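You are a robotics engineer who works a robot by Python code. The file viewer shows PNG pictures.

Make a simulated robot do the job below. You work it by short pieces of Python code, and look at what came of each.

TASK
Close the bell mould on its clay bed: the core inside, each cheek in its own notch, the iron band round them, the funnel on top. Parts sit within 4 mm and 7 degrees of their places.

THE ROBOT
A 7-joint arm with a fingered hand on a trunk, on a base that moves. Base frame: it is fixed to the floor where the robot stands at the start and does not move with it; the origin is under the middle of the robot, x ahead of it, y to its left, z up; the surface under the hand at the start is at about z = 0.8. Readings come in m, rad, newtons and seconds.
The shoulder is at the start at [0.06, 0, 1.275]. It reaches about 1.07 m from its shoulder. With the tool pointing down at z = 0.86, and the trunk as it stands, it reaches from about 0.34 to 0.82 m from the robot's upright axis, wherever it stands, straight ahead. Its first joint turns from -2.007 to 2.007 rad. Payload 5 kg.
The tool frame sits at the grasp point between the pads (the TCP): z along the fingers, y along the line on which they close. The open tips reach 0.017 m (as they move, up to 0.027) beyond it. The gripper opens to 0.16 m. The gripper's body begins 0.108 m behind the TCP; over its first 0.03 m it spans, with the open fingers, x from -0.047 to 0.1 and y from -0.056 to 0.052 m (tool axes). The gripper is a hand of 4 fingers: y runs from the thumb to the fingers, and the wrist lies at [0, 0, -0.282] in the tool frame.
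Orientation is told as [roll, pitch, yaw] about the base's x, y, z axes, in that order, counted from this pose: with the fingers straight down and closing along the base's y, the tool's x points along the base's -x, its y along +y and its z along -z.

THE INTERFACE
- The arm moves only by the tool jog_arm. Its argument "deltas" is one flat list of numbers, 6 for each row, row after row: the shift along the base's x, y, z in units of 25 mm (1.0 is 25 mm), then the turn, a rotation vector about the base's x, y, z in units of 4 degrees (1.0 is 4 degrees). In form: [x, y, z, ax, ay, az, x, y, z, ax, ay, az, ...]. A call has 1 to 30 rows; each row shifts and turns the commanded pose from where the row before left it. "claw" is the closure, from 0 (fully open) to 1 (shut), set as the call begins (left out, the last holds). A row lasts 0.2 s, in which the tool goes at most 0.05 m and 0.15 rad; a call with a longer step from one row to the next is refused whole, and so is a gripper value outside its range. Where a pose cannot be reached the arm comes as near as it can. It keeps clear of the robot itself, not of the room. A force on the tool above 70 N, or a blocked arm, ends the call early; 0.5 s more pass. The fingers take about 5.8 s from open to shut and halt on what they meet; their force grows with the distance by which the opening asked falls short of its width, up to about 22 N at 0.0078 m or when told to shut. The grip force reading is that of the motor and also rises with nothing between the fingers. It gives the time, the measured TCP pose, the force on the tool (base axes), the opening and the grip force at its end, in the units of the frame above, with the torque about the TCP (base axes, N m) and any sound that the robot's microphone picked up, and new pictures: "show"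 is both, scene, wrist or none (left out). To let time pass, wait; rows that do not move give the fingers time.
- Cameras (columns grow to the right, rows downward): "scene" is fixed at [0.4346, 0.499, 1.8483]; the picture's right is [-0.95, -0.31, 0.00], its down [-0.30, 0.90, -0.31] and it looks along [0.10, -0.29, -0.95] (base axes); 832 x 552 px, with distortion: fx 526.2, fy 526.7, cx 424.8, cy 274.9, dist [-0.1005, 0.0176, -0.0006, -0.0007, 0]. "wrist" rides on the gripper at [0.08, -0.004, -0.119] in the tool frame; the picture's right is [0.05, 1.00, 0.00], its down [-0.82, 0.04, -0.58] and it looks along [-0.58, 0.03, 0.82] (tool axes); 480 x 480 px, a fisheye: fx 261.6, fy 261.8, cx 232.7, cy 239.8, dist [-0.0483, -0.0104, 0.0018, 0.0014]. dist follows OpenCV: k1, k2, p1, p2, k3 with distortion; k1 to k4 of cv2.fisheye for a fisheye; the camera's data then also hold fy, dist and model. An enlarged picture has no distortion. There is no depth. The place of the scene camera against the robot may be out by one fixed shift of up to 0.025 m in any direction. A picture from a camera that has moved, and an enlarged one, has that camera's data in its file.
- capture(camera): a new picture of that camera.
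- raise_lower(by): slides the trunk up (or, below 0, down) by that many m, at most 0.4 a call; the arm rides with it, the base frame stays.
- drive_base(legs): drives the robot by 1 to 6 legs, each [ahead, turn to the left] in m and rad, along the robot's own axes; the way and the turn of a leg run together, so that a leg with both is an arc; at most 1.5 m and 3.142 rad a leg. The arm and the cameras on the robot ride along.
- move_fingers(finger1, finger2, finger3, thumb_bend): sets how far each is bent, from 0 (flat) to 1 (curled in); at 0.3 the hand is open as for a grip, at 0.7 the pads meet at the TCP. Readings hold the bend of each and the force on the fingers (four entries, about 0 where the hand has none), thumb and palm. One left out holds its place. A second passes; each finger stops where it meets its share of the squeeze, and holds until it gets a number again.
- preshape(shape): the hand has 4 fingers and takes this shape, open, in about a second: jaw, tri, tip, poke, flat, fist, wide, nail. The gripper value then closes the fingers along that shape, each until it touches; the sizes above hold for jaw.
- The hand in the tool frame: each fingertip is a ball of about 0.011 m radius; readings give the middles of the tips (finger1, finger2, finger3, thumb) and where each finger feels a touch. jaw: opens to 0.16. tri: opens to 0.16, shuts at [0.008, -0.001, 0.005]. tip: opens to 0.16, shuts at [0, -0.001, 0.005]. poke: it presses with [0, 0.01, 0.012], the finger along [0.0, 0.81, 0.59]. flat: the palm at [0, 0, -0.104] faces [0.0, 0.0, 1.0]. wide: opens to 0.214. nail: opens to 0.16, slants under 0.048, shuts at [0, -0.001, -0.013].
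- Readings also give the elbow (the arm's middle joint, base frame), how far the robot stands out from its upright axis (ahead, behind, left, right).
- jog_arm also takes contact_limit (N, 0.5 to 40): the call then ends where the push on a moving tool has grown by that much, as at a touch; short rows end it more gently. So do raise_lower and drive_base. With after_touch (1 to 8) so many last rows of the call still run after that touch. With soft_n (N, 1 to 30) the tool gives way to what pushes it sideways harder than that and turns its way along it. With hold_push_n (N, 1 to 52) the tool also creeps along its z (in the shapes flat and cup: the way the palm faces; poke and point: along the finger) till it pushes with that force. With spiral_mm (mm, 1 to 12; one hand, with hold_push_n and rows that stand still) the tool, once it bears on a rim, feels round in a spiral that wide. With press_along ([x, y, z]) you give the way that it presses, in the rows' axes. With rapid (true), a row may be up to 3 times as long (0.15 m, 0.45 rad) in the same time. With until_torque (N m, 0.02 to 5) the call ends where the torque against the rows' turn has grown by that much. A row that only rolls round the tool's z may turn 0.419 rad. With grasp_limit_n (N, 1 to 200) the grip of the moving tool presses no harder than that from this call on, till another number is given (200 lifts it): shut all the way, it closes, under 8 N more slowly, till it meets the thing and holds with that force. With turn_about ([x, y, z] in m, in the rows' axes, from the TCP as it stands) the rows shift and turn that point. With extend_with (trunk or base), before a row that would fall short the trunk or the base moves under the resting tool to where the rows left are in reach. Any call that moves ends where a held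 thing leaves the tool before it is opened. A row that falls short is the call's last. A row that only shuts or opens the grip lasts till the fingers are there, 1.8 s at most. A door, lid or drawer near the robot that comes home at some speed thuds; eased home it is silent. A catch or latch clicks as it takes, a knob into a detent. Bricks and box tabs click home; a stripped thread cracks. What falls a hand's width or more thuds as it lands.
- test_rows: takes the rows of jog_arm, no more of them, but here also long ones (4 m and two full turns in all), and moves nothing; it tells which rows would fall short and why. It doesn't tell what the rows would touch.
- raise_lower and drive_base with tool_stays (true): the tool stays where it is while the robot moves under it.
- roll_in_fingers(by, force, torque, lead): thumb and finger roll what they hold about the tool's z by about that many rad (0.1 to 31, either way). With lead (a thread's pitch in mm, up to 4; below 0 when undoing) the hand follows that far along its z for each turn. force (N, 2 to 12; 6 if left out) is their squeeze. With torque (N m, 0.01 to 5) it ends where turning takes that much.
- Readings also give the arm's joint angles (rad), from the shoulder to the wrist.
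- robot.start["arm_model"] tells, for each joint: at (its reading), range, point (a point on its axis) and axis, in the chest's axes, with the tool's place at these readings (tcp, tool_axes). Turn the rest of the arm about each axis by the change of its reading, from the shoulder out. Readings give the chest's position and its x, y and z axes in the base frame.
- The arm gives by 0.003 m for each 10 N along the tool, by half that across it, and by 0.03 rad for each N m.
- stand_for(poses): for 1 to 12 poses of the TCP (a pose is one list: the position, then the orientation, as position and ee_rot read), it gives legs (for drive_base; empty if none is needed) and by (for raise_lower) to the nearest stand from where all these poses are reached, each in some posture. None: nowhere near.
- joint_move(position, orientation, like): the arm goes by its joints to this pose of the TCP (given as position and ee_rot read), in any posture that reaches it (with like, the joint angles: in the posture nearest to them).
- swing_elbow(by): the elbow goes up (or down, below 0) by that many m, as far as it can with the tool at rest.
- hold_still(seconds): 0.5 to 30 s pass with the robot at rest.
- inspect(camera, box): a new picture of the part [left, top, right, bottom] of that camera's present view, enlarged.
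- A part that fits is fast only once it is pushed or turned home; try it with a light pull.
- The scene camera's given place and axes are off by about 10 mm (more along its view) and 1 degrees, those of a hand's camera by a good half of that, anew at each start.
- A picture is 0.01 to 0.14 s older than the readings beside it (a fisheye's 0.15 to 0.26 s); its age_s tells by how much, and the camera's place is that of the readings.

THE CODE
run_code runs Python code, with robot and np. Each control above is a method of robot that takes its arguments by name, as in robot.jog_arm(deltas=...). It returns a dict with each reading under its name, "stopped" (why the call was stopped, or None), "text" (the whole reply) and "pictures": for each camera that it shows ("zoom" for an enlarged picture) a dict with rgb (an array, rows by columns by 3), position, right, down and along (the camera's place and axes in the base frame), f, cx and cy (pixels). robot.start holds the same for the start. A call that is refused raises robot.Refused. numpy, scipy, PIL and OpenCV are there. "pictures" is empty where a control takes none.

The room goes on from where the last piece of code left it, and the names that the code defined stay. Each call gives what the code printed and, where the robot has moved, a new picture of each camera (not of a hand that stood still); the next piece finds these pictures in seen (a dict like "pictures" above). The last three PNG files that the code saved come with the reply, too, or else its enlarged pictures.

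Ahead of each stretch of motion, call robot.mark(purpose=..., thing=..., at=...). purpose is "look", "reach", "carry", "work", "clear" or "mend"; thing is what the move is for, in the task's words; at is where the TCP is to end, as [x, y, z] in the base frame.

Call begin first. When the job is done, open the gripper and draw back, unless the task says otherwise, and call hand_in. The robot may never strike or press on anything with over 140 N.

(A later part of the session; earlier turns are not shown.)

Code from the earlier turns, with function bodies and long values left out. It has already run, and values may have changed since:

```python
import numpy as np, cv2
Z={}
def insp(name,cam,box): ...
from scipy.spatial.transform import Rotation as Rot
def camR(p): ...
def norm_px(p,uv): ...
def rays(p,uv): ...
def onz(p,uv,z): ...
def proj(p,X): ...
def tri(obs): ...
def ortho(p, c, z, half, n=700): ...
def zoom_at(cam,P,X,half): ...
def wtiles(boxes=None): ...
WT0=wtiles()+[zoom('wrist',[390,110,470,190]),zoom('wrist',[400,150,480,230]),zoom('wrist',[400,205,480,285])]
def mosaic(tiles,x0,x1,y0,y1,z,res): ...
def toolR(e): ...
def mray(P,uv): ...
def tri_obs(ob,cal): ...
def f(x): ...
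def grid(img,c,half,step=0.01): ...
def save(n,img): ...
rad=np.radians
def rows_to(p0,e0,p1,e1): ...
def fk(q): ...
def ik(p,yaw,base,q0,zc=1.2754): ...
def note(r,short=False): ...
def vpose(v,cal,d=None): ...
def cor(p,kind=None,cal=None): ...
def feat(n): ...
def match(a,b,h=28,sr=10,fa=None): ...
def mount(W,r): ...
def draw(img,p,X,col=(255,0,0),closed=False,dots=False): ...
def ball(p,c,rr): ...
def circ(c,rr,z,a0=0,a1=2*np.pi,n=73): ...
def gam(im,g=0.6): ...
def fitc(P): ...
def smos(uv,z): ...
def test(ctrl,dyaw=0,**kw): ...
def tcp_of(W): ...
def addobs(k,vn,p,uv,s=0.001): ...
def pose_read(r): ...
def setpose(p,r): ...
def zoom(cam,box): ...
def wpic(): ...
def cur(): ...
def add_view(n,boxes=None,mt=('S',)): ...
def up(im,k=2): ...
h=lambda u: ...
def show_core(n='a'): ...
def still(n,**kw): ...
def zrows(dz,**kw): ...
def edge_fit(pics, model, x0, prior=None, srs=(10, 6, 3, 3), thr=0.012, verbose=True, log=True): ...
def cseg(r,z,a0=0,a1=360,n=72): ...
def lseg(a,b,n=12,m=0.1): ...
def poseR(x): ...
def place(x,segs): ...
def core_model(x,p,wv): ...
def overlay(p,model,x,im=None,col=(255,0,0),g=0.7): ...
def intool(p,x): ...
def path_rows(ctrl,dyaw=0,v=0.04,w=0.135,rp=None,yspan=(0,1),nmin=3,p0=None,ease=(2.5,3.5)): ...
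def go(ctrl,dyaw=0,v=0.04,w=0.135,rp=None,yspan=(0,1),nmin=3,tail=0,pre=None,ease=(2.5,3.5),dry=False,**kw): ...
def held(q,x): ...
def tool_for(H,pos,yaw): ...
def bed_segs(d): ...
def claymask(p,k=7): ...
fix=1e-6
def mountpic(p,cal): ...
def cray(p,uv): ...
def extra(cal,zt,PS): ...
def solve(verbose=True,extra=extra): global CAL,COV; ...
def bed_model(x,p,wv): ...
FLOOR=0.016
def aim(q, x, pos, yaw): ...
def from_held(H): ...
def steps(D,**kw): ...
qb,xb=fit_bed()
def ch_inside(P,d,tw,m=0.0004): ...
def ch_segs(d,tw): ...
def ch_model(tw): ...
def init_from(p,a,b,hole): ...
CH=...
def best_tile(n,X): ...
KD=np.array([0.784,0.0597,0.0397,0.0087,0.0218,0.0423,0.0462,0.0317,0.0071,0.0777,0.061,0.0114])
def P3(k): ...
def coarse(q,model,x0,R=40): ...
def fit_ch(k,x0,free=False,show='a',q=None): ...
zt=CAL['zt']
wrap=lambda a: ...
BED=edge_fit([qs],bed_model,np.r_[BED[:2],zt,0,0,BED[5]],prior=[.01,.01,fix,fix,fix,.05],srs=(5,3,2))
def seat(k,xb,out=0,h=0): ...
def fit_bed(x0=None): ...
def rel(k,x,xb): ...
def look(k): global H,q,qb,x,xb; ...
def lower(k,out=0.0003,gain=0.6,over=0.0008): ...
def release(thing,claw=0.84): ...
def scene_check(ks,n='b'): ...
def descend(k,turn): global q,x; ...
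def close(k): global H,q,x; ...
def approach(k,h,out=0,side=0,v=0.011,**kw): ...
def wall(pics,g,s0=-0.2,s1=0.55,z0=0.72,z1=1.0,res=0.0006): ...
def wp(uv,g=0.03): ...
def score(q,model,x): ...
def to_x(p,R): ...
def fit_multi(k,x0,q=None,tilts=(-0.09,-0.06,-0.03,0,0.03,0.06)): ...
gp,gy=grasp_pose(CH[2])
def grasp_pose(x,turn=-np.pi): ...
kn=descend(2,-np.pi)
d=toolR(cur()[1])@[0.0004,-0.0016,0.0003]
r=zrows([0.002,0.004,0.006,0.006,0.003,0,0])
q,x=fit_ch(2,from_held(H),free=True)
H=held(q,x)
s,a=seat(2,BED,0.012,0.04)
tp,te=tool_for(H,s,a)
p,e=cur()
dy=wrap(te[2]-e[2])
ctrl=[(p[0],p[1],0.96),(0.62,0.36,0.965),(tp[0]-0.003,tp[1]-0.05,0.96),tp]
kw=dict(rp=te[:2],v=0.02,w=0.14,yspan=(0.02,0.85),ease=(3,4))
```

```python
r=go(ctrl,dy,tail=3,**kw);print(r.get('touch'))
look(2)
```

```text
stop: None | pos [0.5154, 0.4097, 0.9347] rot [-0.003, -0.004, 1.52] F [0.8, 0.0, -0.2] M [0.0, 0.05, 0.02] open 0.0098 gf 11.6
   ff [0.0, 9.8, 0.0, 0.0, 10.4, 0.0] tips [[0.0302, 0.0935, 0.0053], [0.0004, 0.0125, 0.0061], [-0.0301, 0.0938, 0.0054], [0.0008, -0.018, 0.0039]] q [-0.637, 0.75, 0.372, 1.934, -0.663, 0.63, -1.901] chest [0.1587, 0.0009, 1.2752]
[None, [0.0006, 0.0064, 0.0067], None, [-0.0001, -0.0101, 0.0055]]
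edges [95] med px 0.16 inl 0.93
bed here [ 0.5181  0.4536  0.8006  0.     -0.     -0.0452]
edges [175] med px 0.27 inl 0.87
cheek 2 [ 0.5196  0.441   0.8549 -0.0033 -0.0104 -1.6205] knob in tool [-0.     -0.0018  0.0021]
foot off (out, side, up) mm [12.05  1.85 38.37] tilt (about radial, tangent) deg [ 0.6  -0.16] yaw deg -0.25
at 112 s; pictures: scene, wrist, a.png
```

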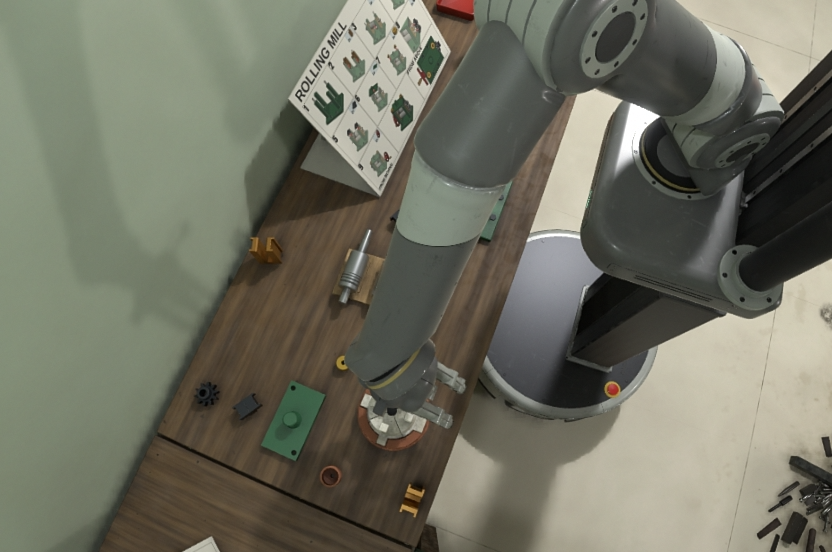

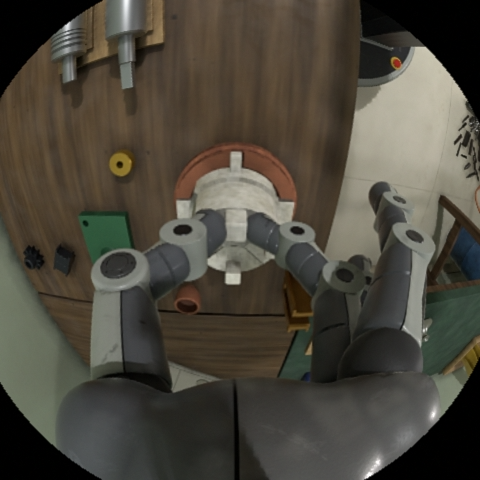

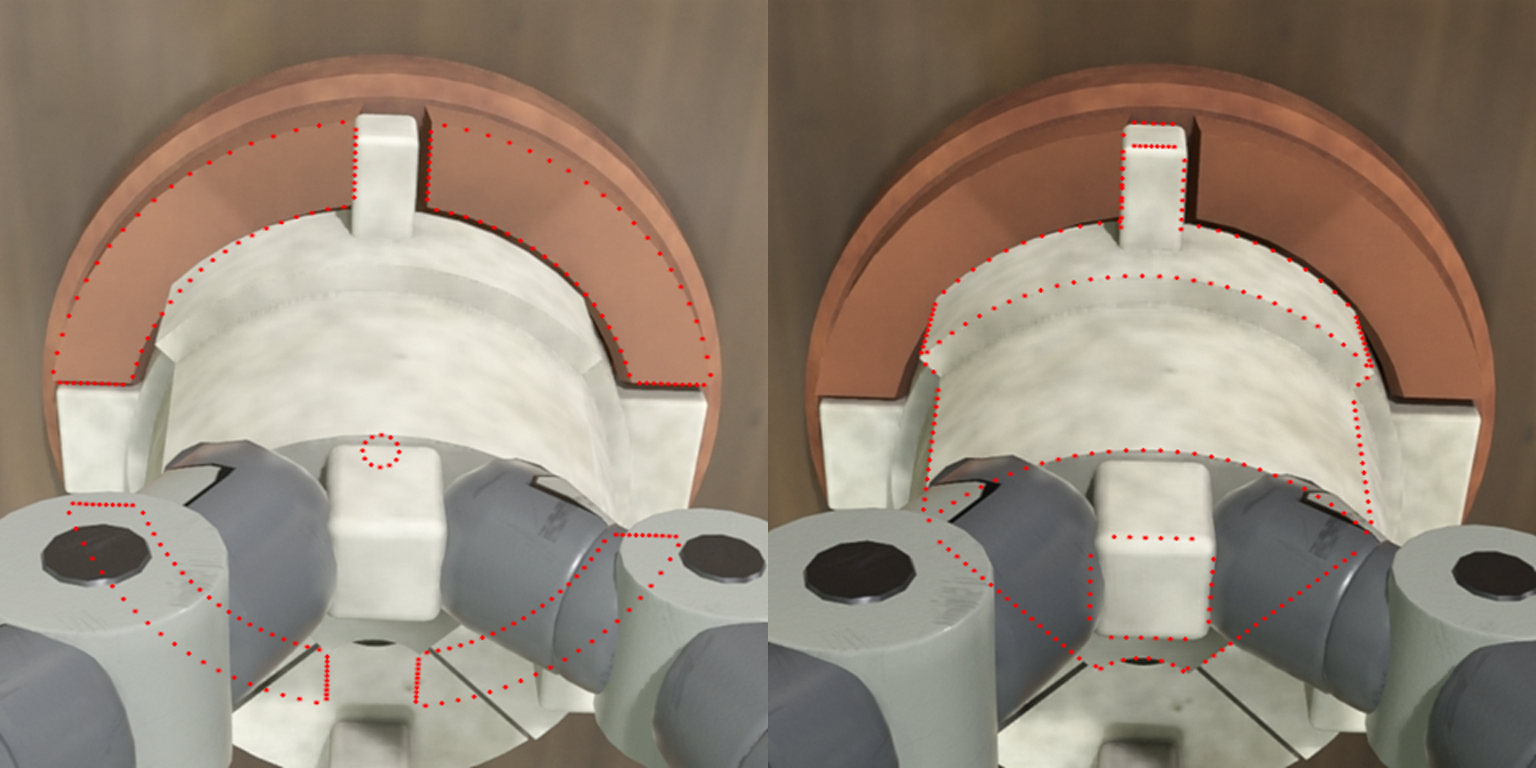

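```python
Z['fun8']=zoom('wrist',[160,272,215,327])
r=approach(2,0.0122,0.0024,-0.0001,v=0.009);look(2)
```

```text
stop: None | pos [0.5127, 0.4186, 0.9083] rot [0.009, -0.008, 1.529] F [0.0, -0.6, -0.8] M [-0.03, 0.0, -0.02] open 0.0098 gf 12.4
   ff [0.0, 9.8, 0.1, 0.0, 10.6, 0.0] tips [[0.0302, 0.0935, 0.0053], [0.0004, 0.0125, 0.0061], [-0.0301, 0.0938, 0.0054], [0.0008, -0.018, 0.0039]] q [-0.654, 0.817, 0.361, 1.899, -0.674, 0.599, -1.883] chest [0.1587, 0.0009, 1.2753]
edges [100] med px 0.15 inl 0.85
bed here [ 0.5173  0.4535  0.7995  0.     -0.     -0.0456]
edges [182] med px 0.3 inl 0.81
cheek 2 [ 0.5159  0.4502  0.8286  0.0007 -0.0017 -1.613 ] knob in tool [ 0.0001 -0.0018  0.0021]
foot off (out, side, up) mm [ 2.98 -1.04 12.98] tilt (about radial, tangent) deg [0.09 0.04] yaw deg 0.2
at 114 s; pictures: scene, wrist, a.png
```

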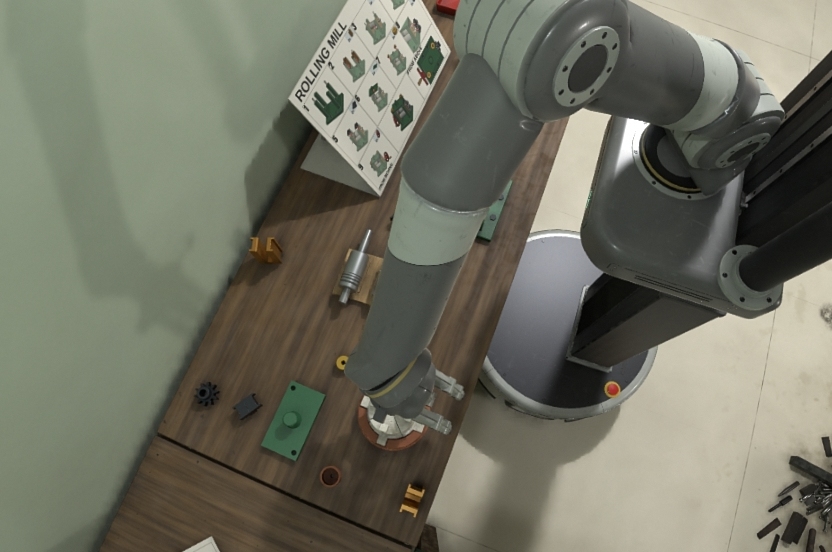

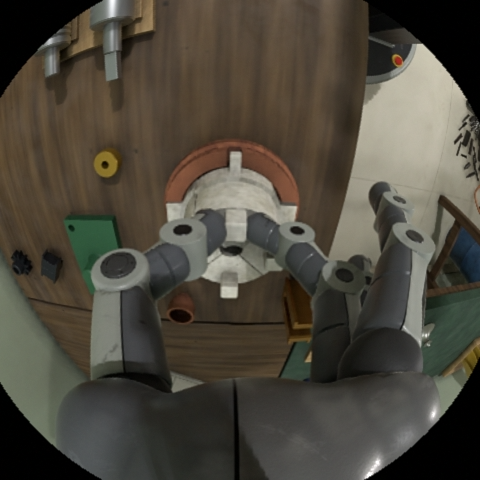

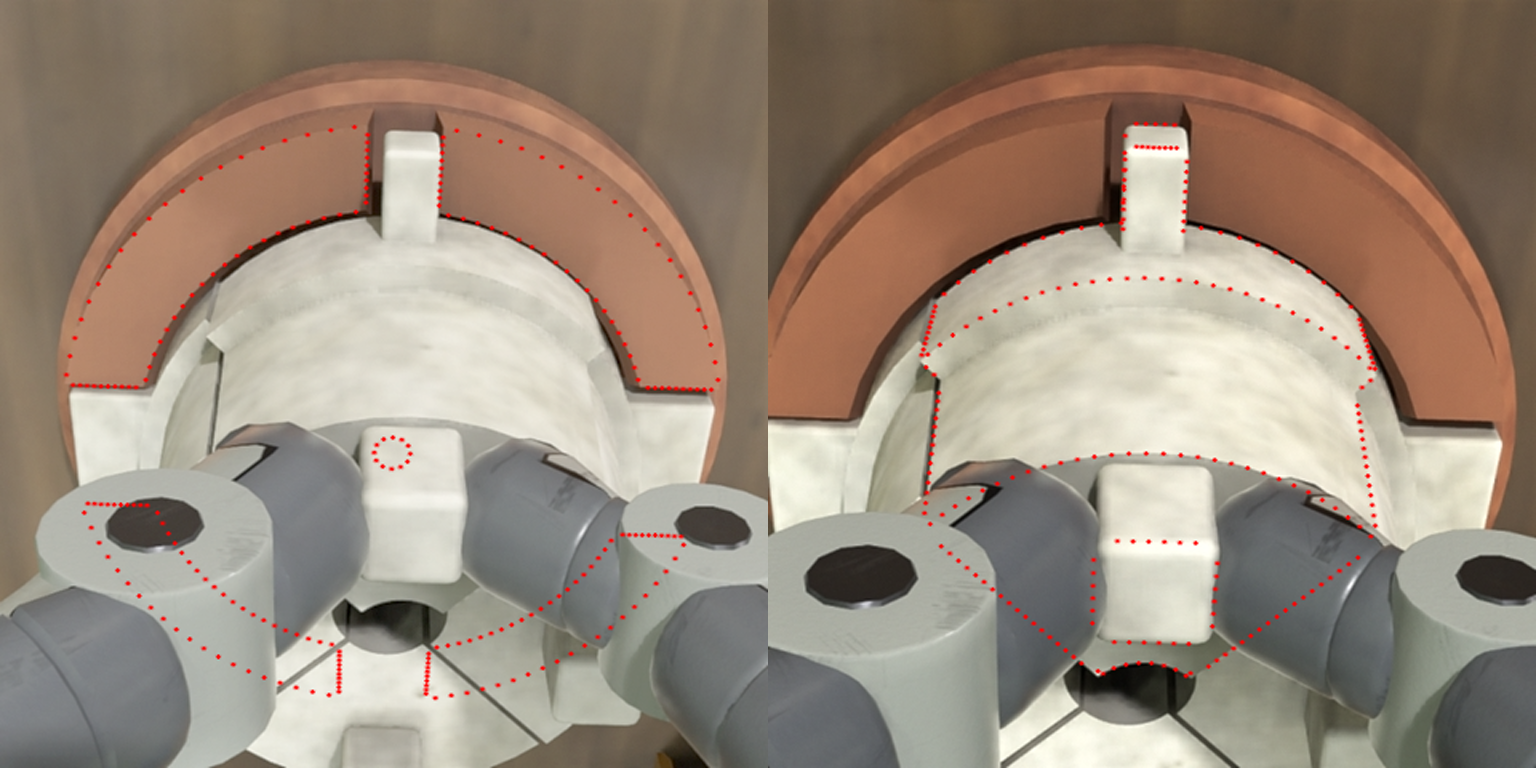

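```python
s,a=seat(2,xb);Rz=Rot.from_euler('z',a).as_matrix()
r=steps([Rz@[-0.002,0.0005,-0.0015],Rz@[-0.0005,0.0001,-0.003],(0,0,-0.0035),(0,0,-0.003),(0,0,-0.0015),(0,0,-0.001),(0,0,0),(0,0,0)],contact_limit=4);print(r.get('mean force'))
look(2)
```

```text
stop: None | pos [0.5138, 0.4219, 0.894] rot [0.009, -0.008, 1.529] F [0.2, -0.2, -1.0] M [0.0, -0.04, 0.02] open 0.0098 gf 12.0
   ff [0.0, 9.9, 0.1, 0.0, 10.6, 0.1] tips [[0.0302, 0.0935, 0.0053], [0.0004, 0.0125, 0.0061], [-0.0301, 0.0938, 0.0054], [0.0008, -0.018, 0.0039]] q [-0.668, 0.848, 0.349, 1.881, -0.682, 0.583, -1.869] chest [0.1586, 0.0009, 1.2753]
[0.08, -0.4, -0.67]
edges [109] med px 0.14 inl 0.98
bed here [ 0.5173  0.4538  0.7982  0.      0.     -0.047 ]
edges [174] med px 0.47 inl 0.68
cheek 2 [ 0.517   0.4537  0.8142  0.0033 -0.0006 -1.6156] knob in tool [ 0.0001 -0.0018  0.0022]
foot off (out, side, up) mm [-0.32 -0.17 -0.16] tilt (about radial, tangent) deg [0.03 0.19] yaw deg 0.13
at 116 s; pictures: scene, wrist, a.png
```

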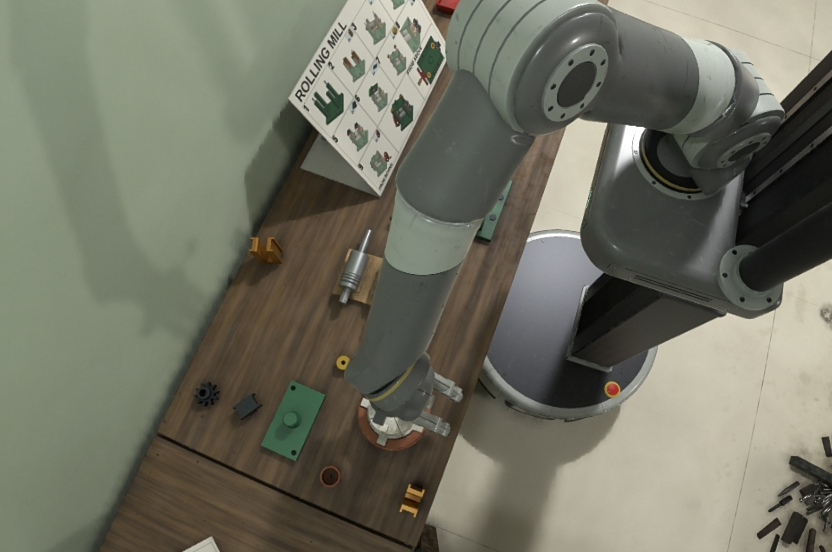

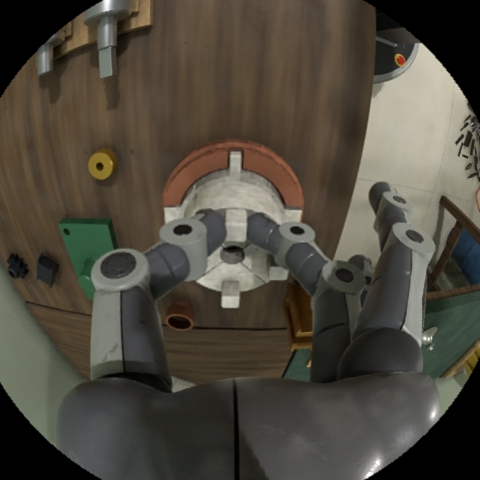

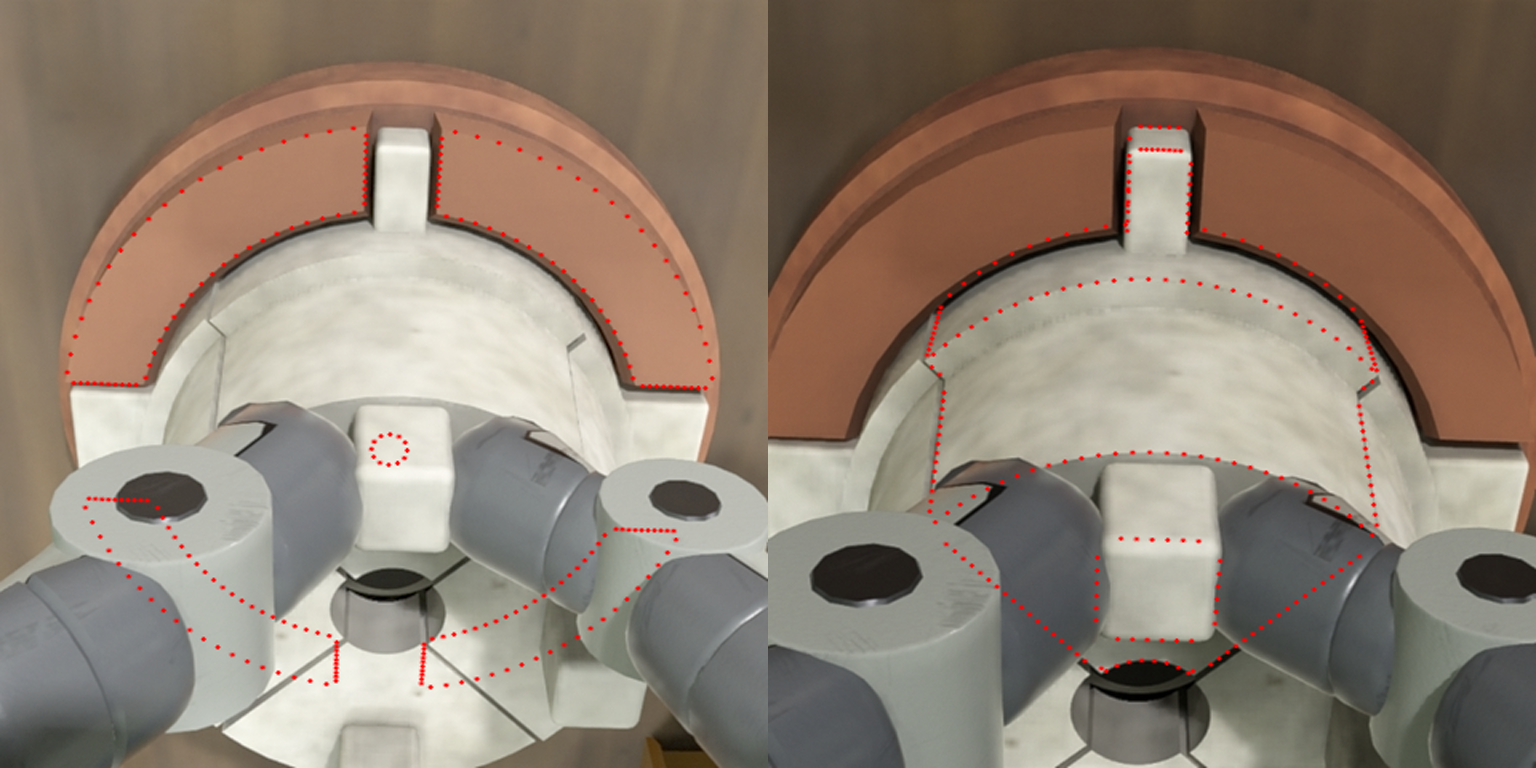

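```python
GD=np.array([0.047,0.0435,0.020,0.067,0.005,0.016])  # outer r, inner r, height, lug end, lug half, lug top
def band_segs(d):
    ro,ri,h,le,lh,lz=d;S=[cseg(ro,h,n=90),cseg(ri,h,n=90),cseg(ro,0,n=60)];c=0.0003
    for sg in(-1,1):
        S+=[lseg((sg*(ro+.001),lh-c,lz-c),(sg*le,lh-c,lz-c),10),lseg((sg*(ro+.001),-lh+c,lz-c),(sg*le,-lh+c,lz-c),10),lseg((sg*(le-c),-lh,lz-c),(sg*(le-c),lh,lz-c),5,.25)]
    return S
def band_model(x,p,wv):
    P,D=place(x,band_segs(x[6:] if len(x)>6 else GD));vis=np.ones(len(P),bool)
    if wv:
        n=P[180:240]-x[:3];v=p['position']-P[180:240];vis[180:240]=(n*v).sum(1)/np.linalg.norm(n,axis=1)/np.linalg.norm(v,axis=1)>0.1
    return P,D,vis
qs,qw=cor(Z['band']),cor(Z['wband'])
c,_=tri([(qs,(420,245)),(qw,(254,268))]);print(c)
print(fitc(onz(qs,[(264,245),(420,114),(576,245),(420,375)],c[2])),fitc(onz(qs,[(276,245),(420,124),(564,245),(420,365)],c[2])))
x0=np.r_[c[:2],zt,0,0,rad(93),GD];x0[8]=c[2]-zt
xg=edge_fit([qs,qw],band_model,x0,prior=[.01,.01,fix,fix,fix,.1]+[.002]*6,srs=(5,3,2));print(xg)
save('a',np.hstack([overlay(qs,band_model,xg)[30:510,150:700],overlay(qw,band_model,xg)]))
print('board',P3('bc1'),P3('bc2'),P3('n8'),P3('n9'))
Sn=cor(robot.capture(camera='scene')['pictures']['scene'])
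print('torch base',onz(cor(WT0[4]),(285,180),zt),'top ray',[onz(cor(WT0[4]),(32,322),z_)[0] for z_ in(0.95,1.0,1.05)])
```

```text
[ 0.5958 -0.2663  0.8144]
(array([ 0.5968, -0.2677]), np.float64(0.04671262728531955)) (array([ 0.5968, -0.2676]), np.float64(0.04312552085051385))
edges [253, 247] med px 0.15 inl 0.96
[ 0.5967 -0.2656  0.7989 -0.      0.      1.6186  0.0466  0.043   0.0181  0.0678  0.005   0.0181]
board [0.6967 0.0408 0.805 ] [ 0.6723 -0.3776  0.8043] [ 0.7647 -0.2802  0.9524] [0.7382 0.0238 0.8784]
torch base [[ 0.5507 -0.4622  0.7989]] top ray [array([ 0.5917, -0.5434,  0.95  ]), array([ 0.5622, -0.4843,  1.    ]), array([ 0.5328, -0.4252,  1.05  ])]
at 116 s; pictures: a.png
```

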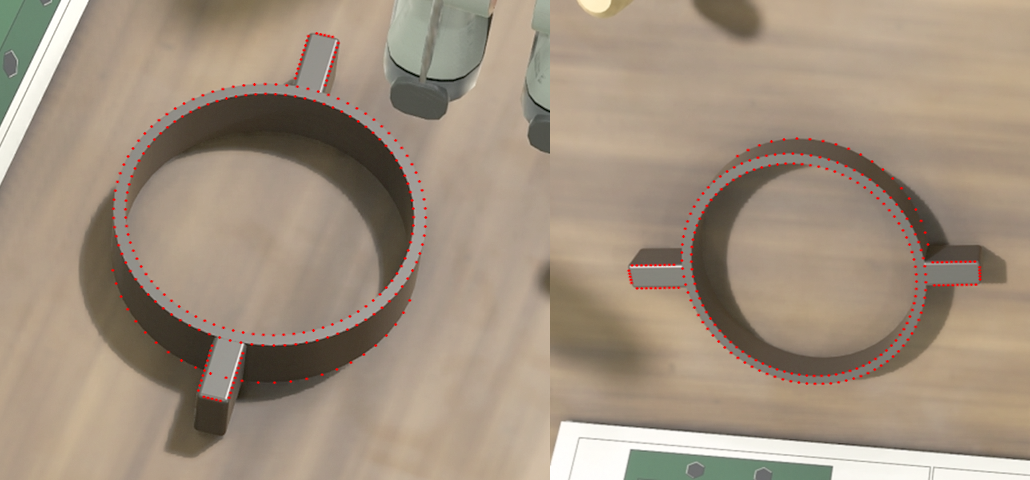

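```python
GD=xg[6:].copy();BAND=xg[:6].copy()
p,e=cur()
robot.mark(purpose='clear',thing='the cheek with the narrowest tab',at=(p+[0,0,0.05]).tolist())
r=zrows([0,0,0.001,0.003,0.012,0.02,0.014],claw=0.84)
gp=BAND[:3]+[0,0,0.019];gy=BAND[5]-np.pi
robot.mark(purpose='reach',thing='the iron band',at=gp.tolist())
note(robot.preshape(shape='jaw'))
p,e=cur();dy=gy-e[2]
ctrl=[(p[0]+0.005,p[1]-0.06,1.02),(0.56,0.05,1.035),(gp[0],gp[1],1.035),gp+[0,0,0.04]]
kw=dict(rp=(0,0),v=0.044,w=0.145,yspan=(0.0,0.82),ease=(2.5,4.5))
go(ctrl,dy,dry=True,**kw)
```

```text
stop: None | pos [0.5136, 0.4231, 0.9447] rot [0.009, -0.01, 1.529] F [0.1, -0.2, 0.9] M [0.01, -0.02, 0.0] open 0.0247 gf 0.1
   ff [0.0, 0.0, 0.0, 0.0, 0.1, 0.0] tips [[0.0295, 0.1246, -0.015], [0.0001, 0.0226, 0.0074], [-0.0299, 0.124, -0.0139], [0.0001, -0.025, 0.0041]] q [-0.623, 0.749, 0.407, 1.906, -0.661, 0.677, -1.929] chest [0.1587, 0.0009, 1.2752]
stop: None | pos [0.5139, 0.423, 0.9457] rot [0.009, -0.01, 1.529] F [-0.6, -0.2, 0.3] M [0.03, 0.01, 0.0] open 0.1602 gf 0.0
   ff [0.1, 0.0, 0.0, 0.0, 0.1, 0.1] tips [[0.0298, 0.0915, 0.0059], [-0.0005, 0.0877, 0.0069], [-0.0299, 0.0917, 0.0065], [0.0, -0.089, 0.0061]] q [-0.623, 0.747, 0.407, 1.904, -0.661, 0.679, -1.93] chest [0.1587, 0.0008, 1.2753]
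28 [[  0.515   0.415   0.955  84.41 ]
 [  0.516   0.397   0.972  78.021]
 [  0.519   0.371   0.989  70.034]
 [  0.522   0.343   1.002  62.047]
 [  0.526   0.313   1.012  54.06 ]
 [  0.53    0.283   1.019  46.072]
 [  0.533   0.253   1.024  38.085]
 [  0.537   0.222   1.027  30.098]
 [  0.541   0.192   1.028  22.111]
 [  0.545   0.161   1.03   14.124]
 [  0.549   0.13    1.031   6.137]
 [  0.553   0.099   1.032  -1.85 ]
 [  0.557   0.068   1.033  -9.837]
 [  0.561   0.038   1.033 -17.823]
 [  0.565   0.007   1.034 -25.81 ]
 [  0.568  -0.024   1.034 -33.797]
 [  0.572  -0.055   1.035 -41.784]
 [  0.576  -0.086   1.035 -49.771]
 [  0.579  -0.117   1.035 -57.758]
 [  0.583  -0.147   1.032 -65.745]
 [  0.586  -0.177   1.024 -73.732]
 [  0.59   -0.204   1.01  -81.719]
 [  0.593  -0.23    0.987 -87.265]
 [  0.595  -0.251   0.95  -87.265]
 [  0.596  -0.261   0.914 -87.265]
 [  0.597  -0.265   0.886 -87.265]
 [  0.597  -0.266   0.867 -87.265]
 [  0.597  -0.266   0.858 -87.265]]
every row is in reach
fingertips at the last pose, as now bent (base frame): [[0.688, -0.233, 0.851], [0.685, -0.263, 0.85], [0.691, -0.293, 0.851], [0.509, -0.271, 0.851]]
at 119 s; pictures: scene, wrist
```

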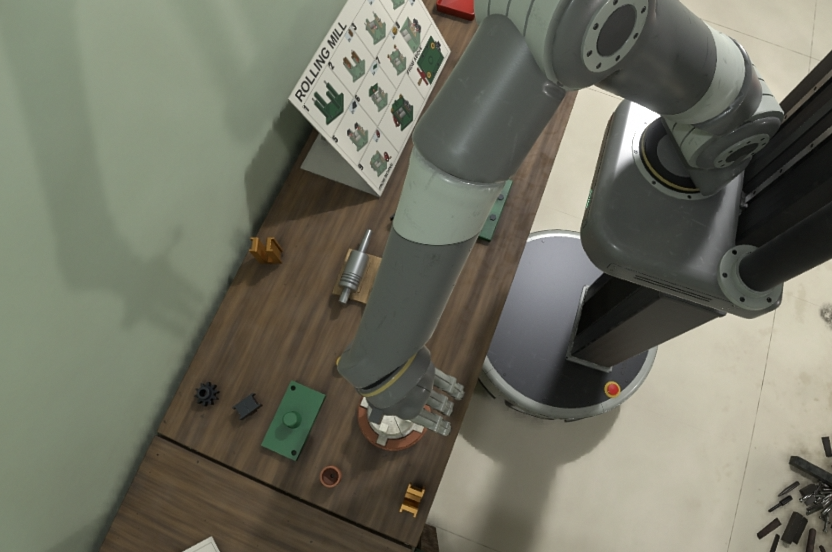

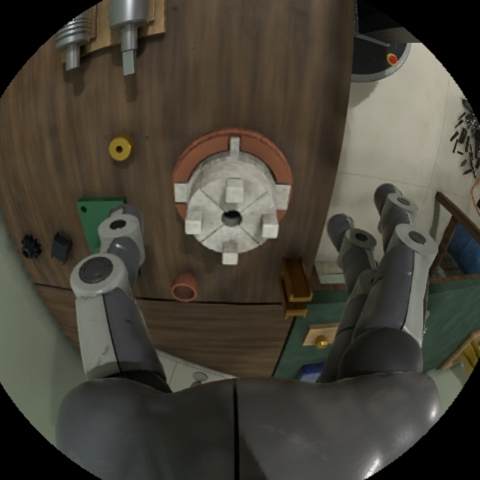

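```python
Z['fun9']=zoom('wrist',[158,262,213,317]);Z['mould9']=zoom('wrist',[160,122,310,272])
r=go(ctrl,dy,tail=2,claw=0.34,**kw)
r=note(robot.hold_still(seconds=0.5),True)
def fit_band(x0,free=False,show='a'):
    W=cor(wpic());P,_,_=band_model(np.array(x0),W,False);uv=proj(W,P);c=(uv.min(0)+uv.max(0))/2;h=(uv.max(0)-uv.min(0)).max()/2+12
    q=cor(zoom('wrist',[c[0]-h,c[1]-h,c[0]+h,c[1]+h]))
    x=coarse(q,band_model,x0)
    x=edge_fit([q],band_model,x,prior=[.005,.005,.003,fix,fix,.05] if not free else [.005,.005,.004,.08,.08,.08],srs=(5,3,2,2))
    print('band',x,'top centre in tool',q['Rt'].T@(x[:3]+poseR(x)@[0,0,GD[2]]-q['tcp']))
    if show: save(show,up(overlay(q,band_model,x),1.7))
    return q,x
q,x=fit_band(BAND);scene_check([4,3,1,2])
```

```text
stop: None | pos [0.5973, -0.2699, 0.8577] rot [-0.005, 0.001, -1.526] F [0.0, 0.8, -0.3] M [0.01, -0.01, 0.01] open 0.1038 gf 0.1
   ff [0.0, 0.0, 0.0, 0.0, 0.1, 0.0] tips [[0.0299, 0.063, 0.0068], [0.0003, 0.063, 0.0055], [-0.0308, 0.0634, 0.006], [-0.0001, -0.0662, 0.0035]] q [0.482, 0.846, -0.15, 2.011, 0.272, 0.363, -1.066] chest [0.1587, -0.0013, 1.2749]
stop: None | pos [0.5974, -0.2697, 0.8578] rot [-0.003, 0.001, -1.525] F [0.2, 0.0, 0.1] M [-0.02, -0.01, -0.01] open 0.1038 gf 0.0
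edges [241] med px 0.15 inl 0.9
band [ 0.5965 -0.2672  0.7982 -0.      0.      1.6118] top centre in tool [ 0.0025 -0.0006  0.0415]
edges [201] med px 0.08 inl 0.98
bed [ 0.5182  0.4528  0.7989  0.     -0.     -0.0468]
4 foot off (out, side, up) mm [ 0.16 -0.88  0.  ] tilt (about radial, tangent) deg [ 0. -0.] yaw deg -0.22
3 foot off (out, side, up) mm [ 0.28 -0.75  0.  ] tilt (about radial, tangent) deg [-0.  0.] yaw deg -0.03
1 foot off (out, side, up) mm [ 0.71 -0.5  -0.  ] tilt (about radial, tangent) deg [ 0. -0.] yaw deg -0.67
2 foot off (out, side, up) mm [-0.56 -0.45  0.  ] tilt (about radial, tangent) deg [ 0. -0.] yaw deg 0.25
at 126 s; pictures: scene, wrist, a.png, b.png
```

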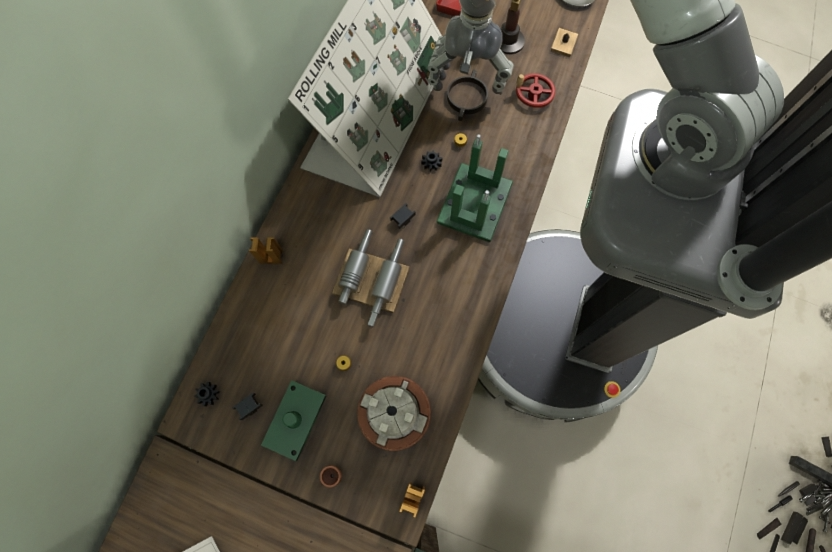

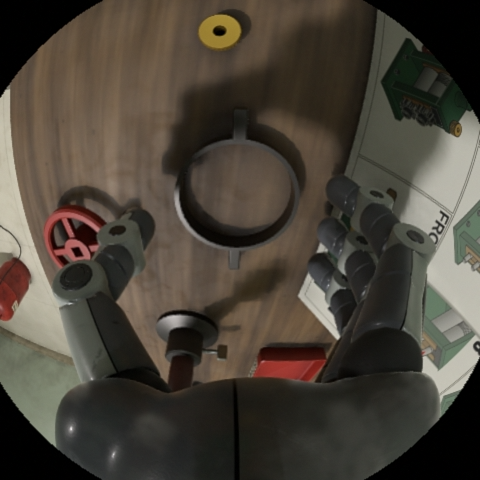

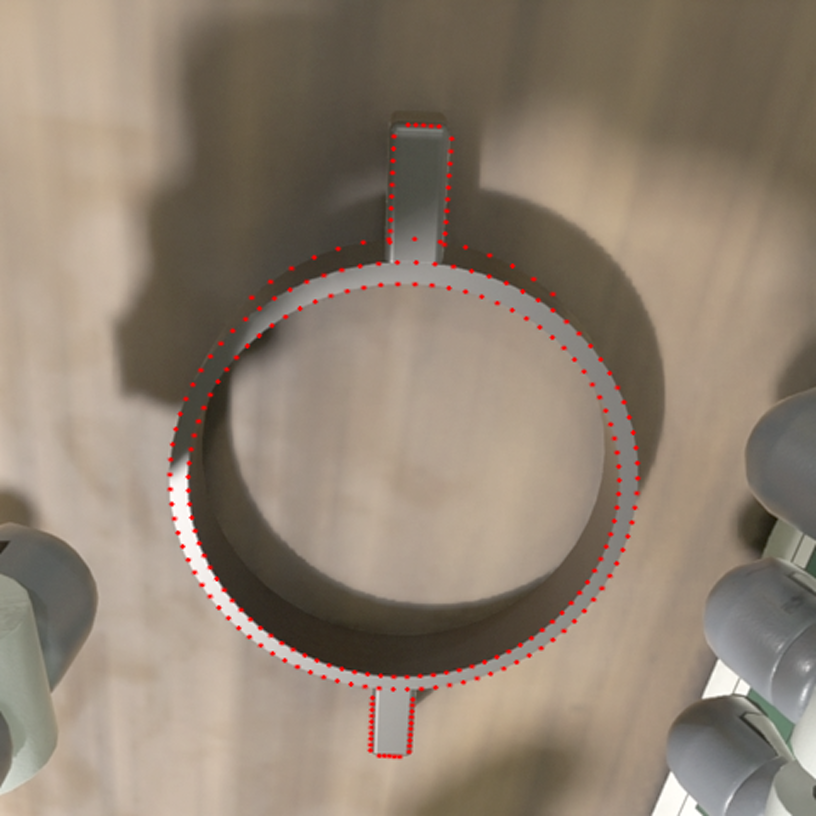

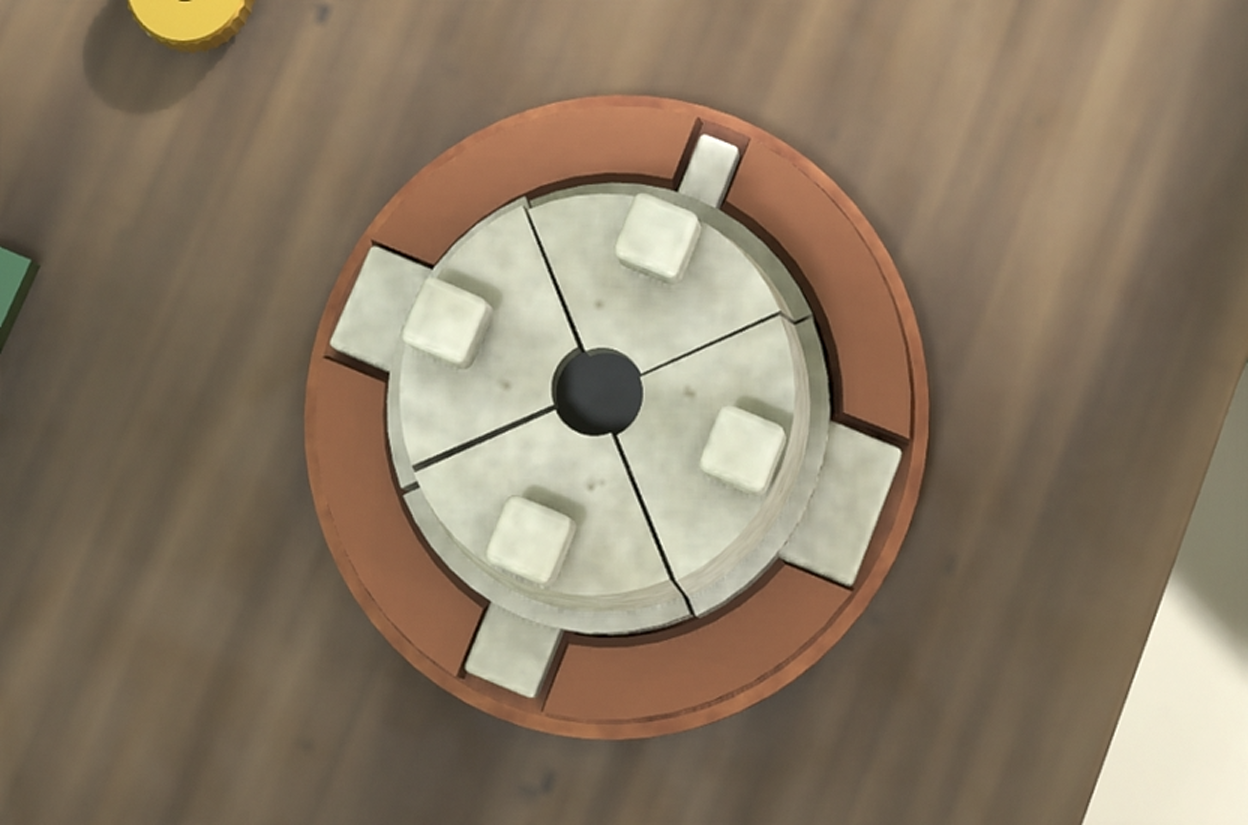

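```python
print('inner bottom r',np.linalg.norm(onz(q,np.array([(412,635),(203,440),(260,575)])/1.7,x[2])[:,:2]-x[:2],axis=1))
gy=x[5]-np.pi;gp=x[:3]+[0,0,0.0195]+toolR([0,0,gy])@[-0.0004,0.001,0];p,e=cur()
r=go([gp+[0,0,0.02],gp],wrap(gy-e[2]),rp=(0,0),v=0.012,ease=(2,4.5),tail=2);print(r.get('touch'),r.get('mean force'))
q,x=fit_band(x)
```

```text
inner bottom r [0.0442 0.043  0.0428]
stop: None | pos [0.5979, -0.2648, 0.8172] rot [0.004, 0.0, -1.527] F [-1.7, -0.4, 3.6] M [0.02, -0.25, 0.02] open 0.1042 gf 0.0
   ff [1.3, 1.6, 0.9, 0.0, 0.0, 0.1] tips [[0.0299, 0.063, 0.0068], [0.0003, 0.063, 0.0055], [-0.0308, 0.0634, 0.006], [-0.0001, -0.0662, 0.0035]] q [0.515, 0.939, -0.106, 1.977, 0.304, 0.278, -1.056] chest [0.1584, -0.001, 1.2749]
[[0.0305, 0.0658, 0.0189], [-0.0001, 0.0659, 0.0184], [-0.0302, 0.0652, 0.0174], None] [-0.93, 0.33, 4.37]
edges [241] med px 0.19 inl 0.92
band [ 0.5964 -0.2661  0.7975 -0.     -0.      1.61  ] top centre in tool [-0.0012 -0.0016  0.0016]
at 128 s; pictures: scene, wrist, a.png
```

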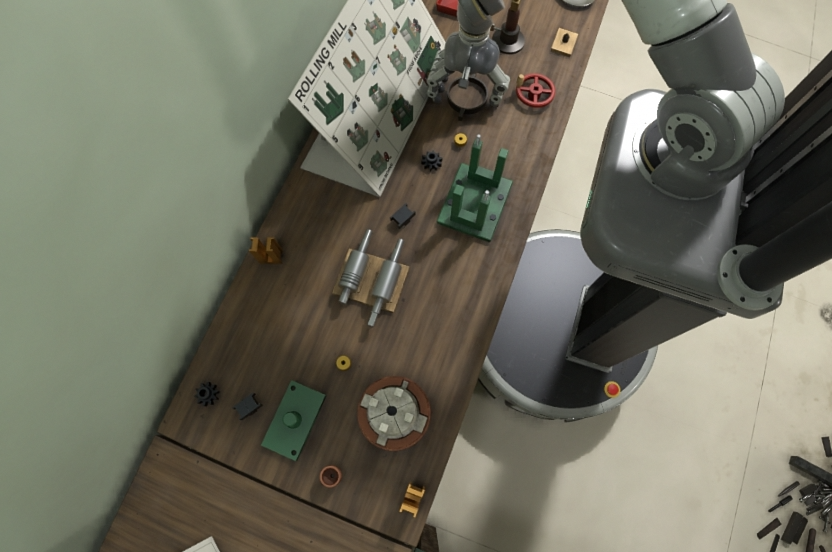

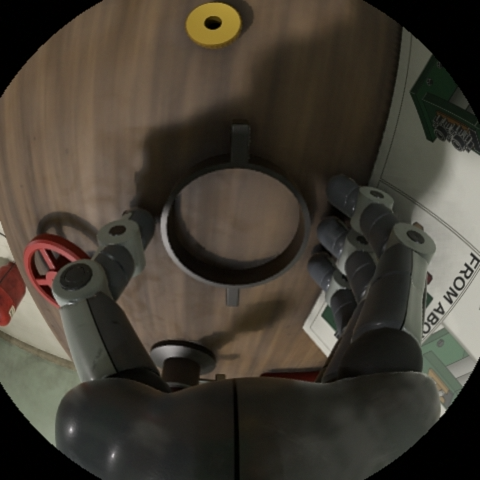

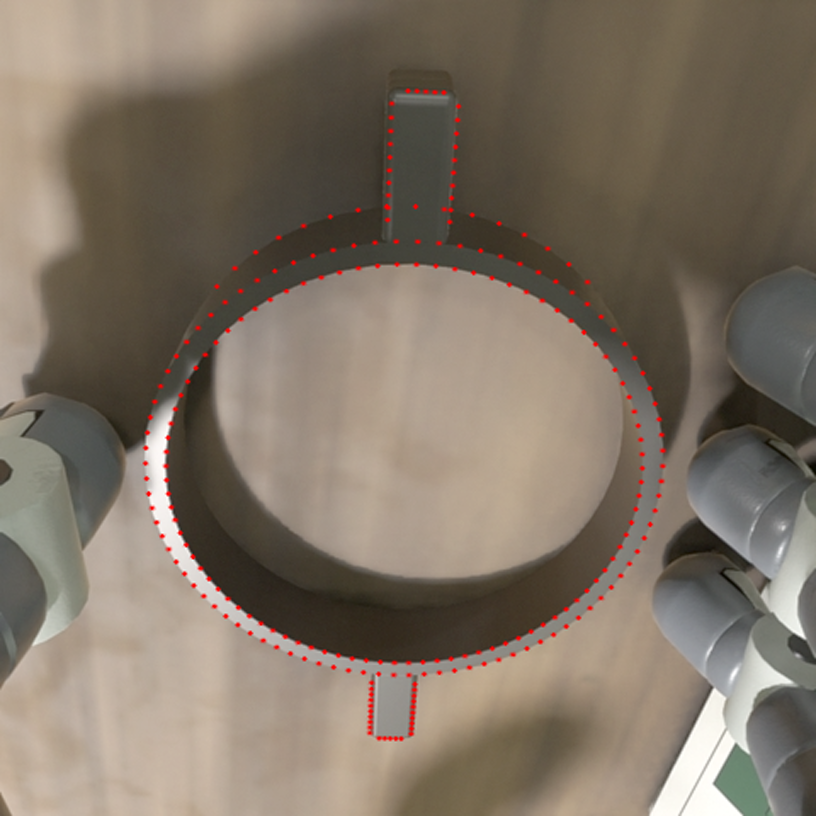

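```python
r=steps([(0,-0.0008,0.0007)]+[(0,0,0)]*11,claw=1.0,grasp_limit_n=16);print(r.get('touch'),r.get('mean force'))
q,x=fit_band(x,free=True);H=held(q,x)
```

```text
stop: None | pos [0.5994, -0.2662, 0.8179] rot [0.01, 0.0, -1.525] F [1.7, 0.3, 2.7] M [0.0, -0.22, -0.01] open 0.0817 gf 16.2
   ff [5.7, 6.5, 5.8, 0.0, 15.0, 0.0] tips [[0.0293, 0.0448, 0.0062], [-0.0002, 0.0545, 0.0061], [-0.03, 0.0439, 0.0067], [0.0, -0.0577, 0.0046]] q [0.524, 0.939, -0.099, 1.977, 0.304, 0.274, -1.059] chest [0.1587, -0.0011, 1.2749]
[[0.0267, 0.0395, 0.0085], [0.0001, 0.0478, 0.0078], [-0.0267, 0.0389, 0.008], [0.0009, -0.0476, 0.0037]] [1.05, -0.09, 2.5]
edges [232] med px 0.21 inl 0.92
band [ 0.5979 -0.2659  0.7984  0.0011 -0.0007  1.6119] top centre in tool [ 0.0004 -0.0015  0.0014]
at 130 s; pictures: scene, wrist, a.png
```

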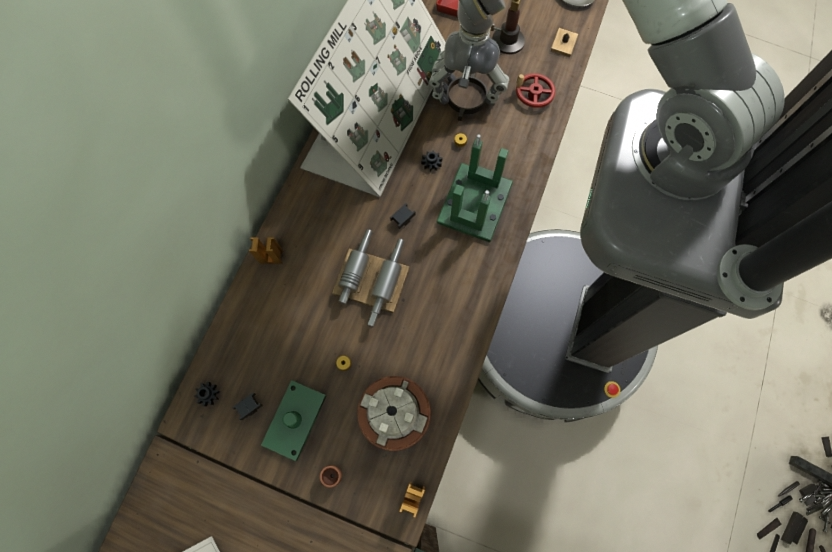

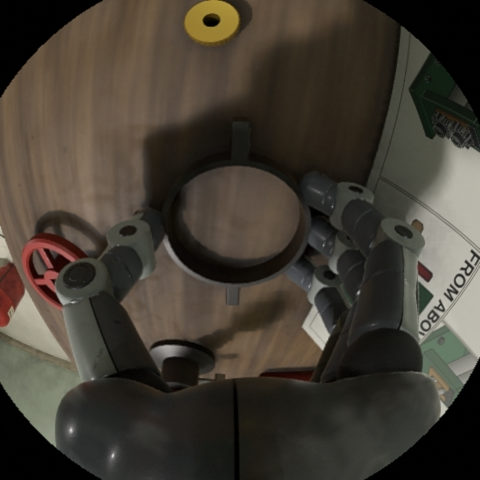

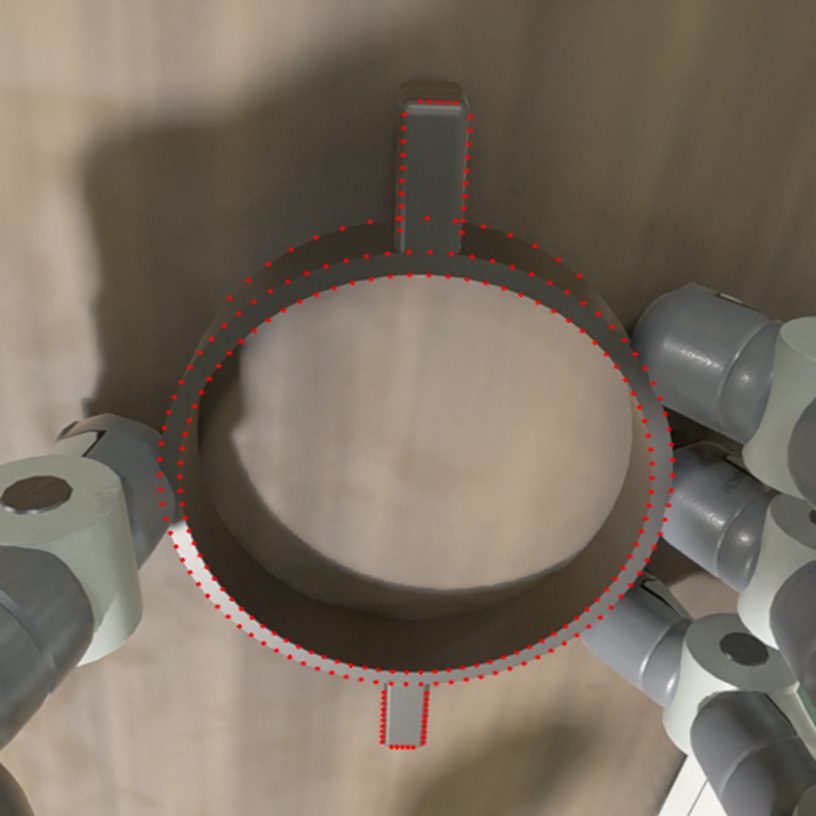

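```python
SH=FLOOR+KD[4]
robot.mark(purpose='carry',thing='the iron band',at=tool_for(H,BED[:3]+[0,0,SH],BED[5]+np.pi/2)[0].tolist())
r=zrows([0.002,0.003,0.005,0.005,0.003,0,0]);print(r.get('touch'),r.get('mean force'))
q,x=fit_band(from_held(H),free=True)
```

```text
stop: None | pos [0.5966, -0.2675, 0.8368] rot [0.001, -0.001, -1.525] F [0.2, -0.2, -1.3] M [-0.04, 0.02, -0.01] open 0.0816 gf 16.4
   ff [4.9, 6.0, 5.0, 0.1, 16.4, 0.0] tips [[0.0293, 0.0448, 0.0062], [-0.0002, 0.0545, 0.0061], [-0.0305, 0.0442, 0.0061], [0.0, -0.0577, 0.0046]] q [0.508, 0.895, -0.12, 1.997, 0.284, 0.311, -1.058] chest [0.1588, -0.0013, 1.2749]
[[0.0264, 0.0374, 0.0065], [0.0001, 0.0447, 0.0054], [-0.0256, 0.0362, 0.006], [-0.0001, -0.0483, 0.0047]] [-0.45, -0.02, -1.62]
edges [235] med px 0.26 inl 0.94
band [ 0.5947 -0.2672  0.8172  0.0004  0.0123  1.6224] top centre in tool [ 0.0004 -0.0016  0.0015]
at 132 s; pictures: scene, wrist, a.png
```

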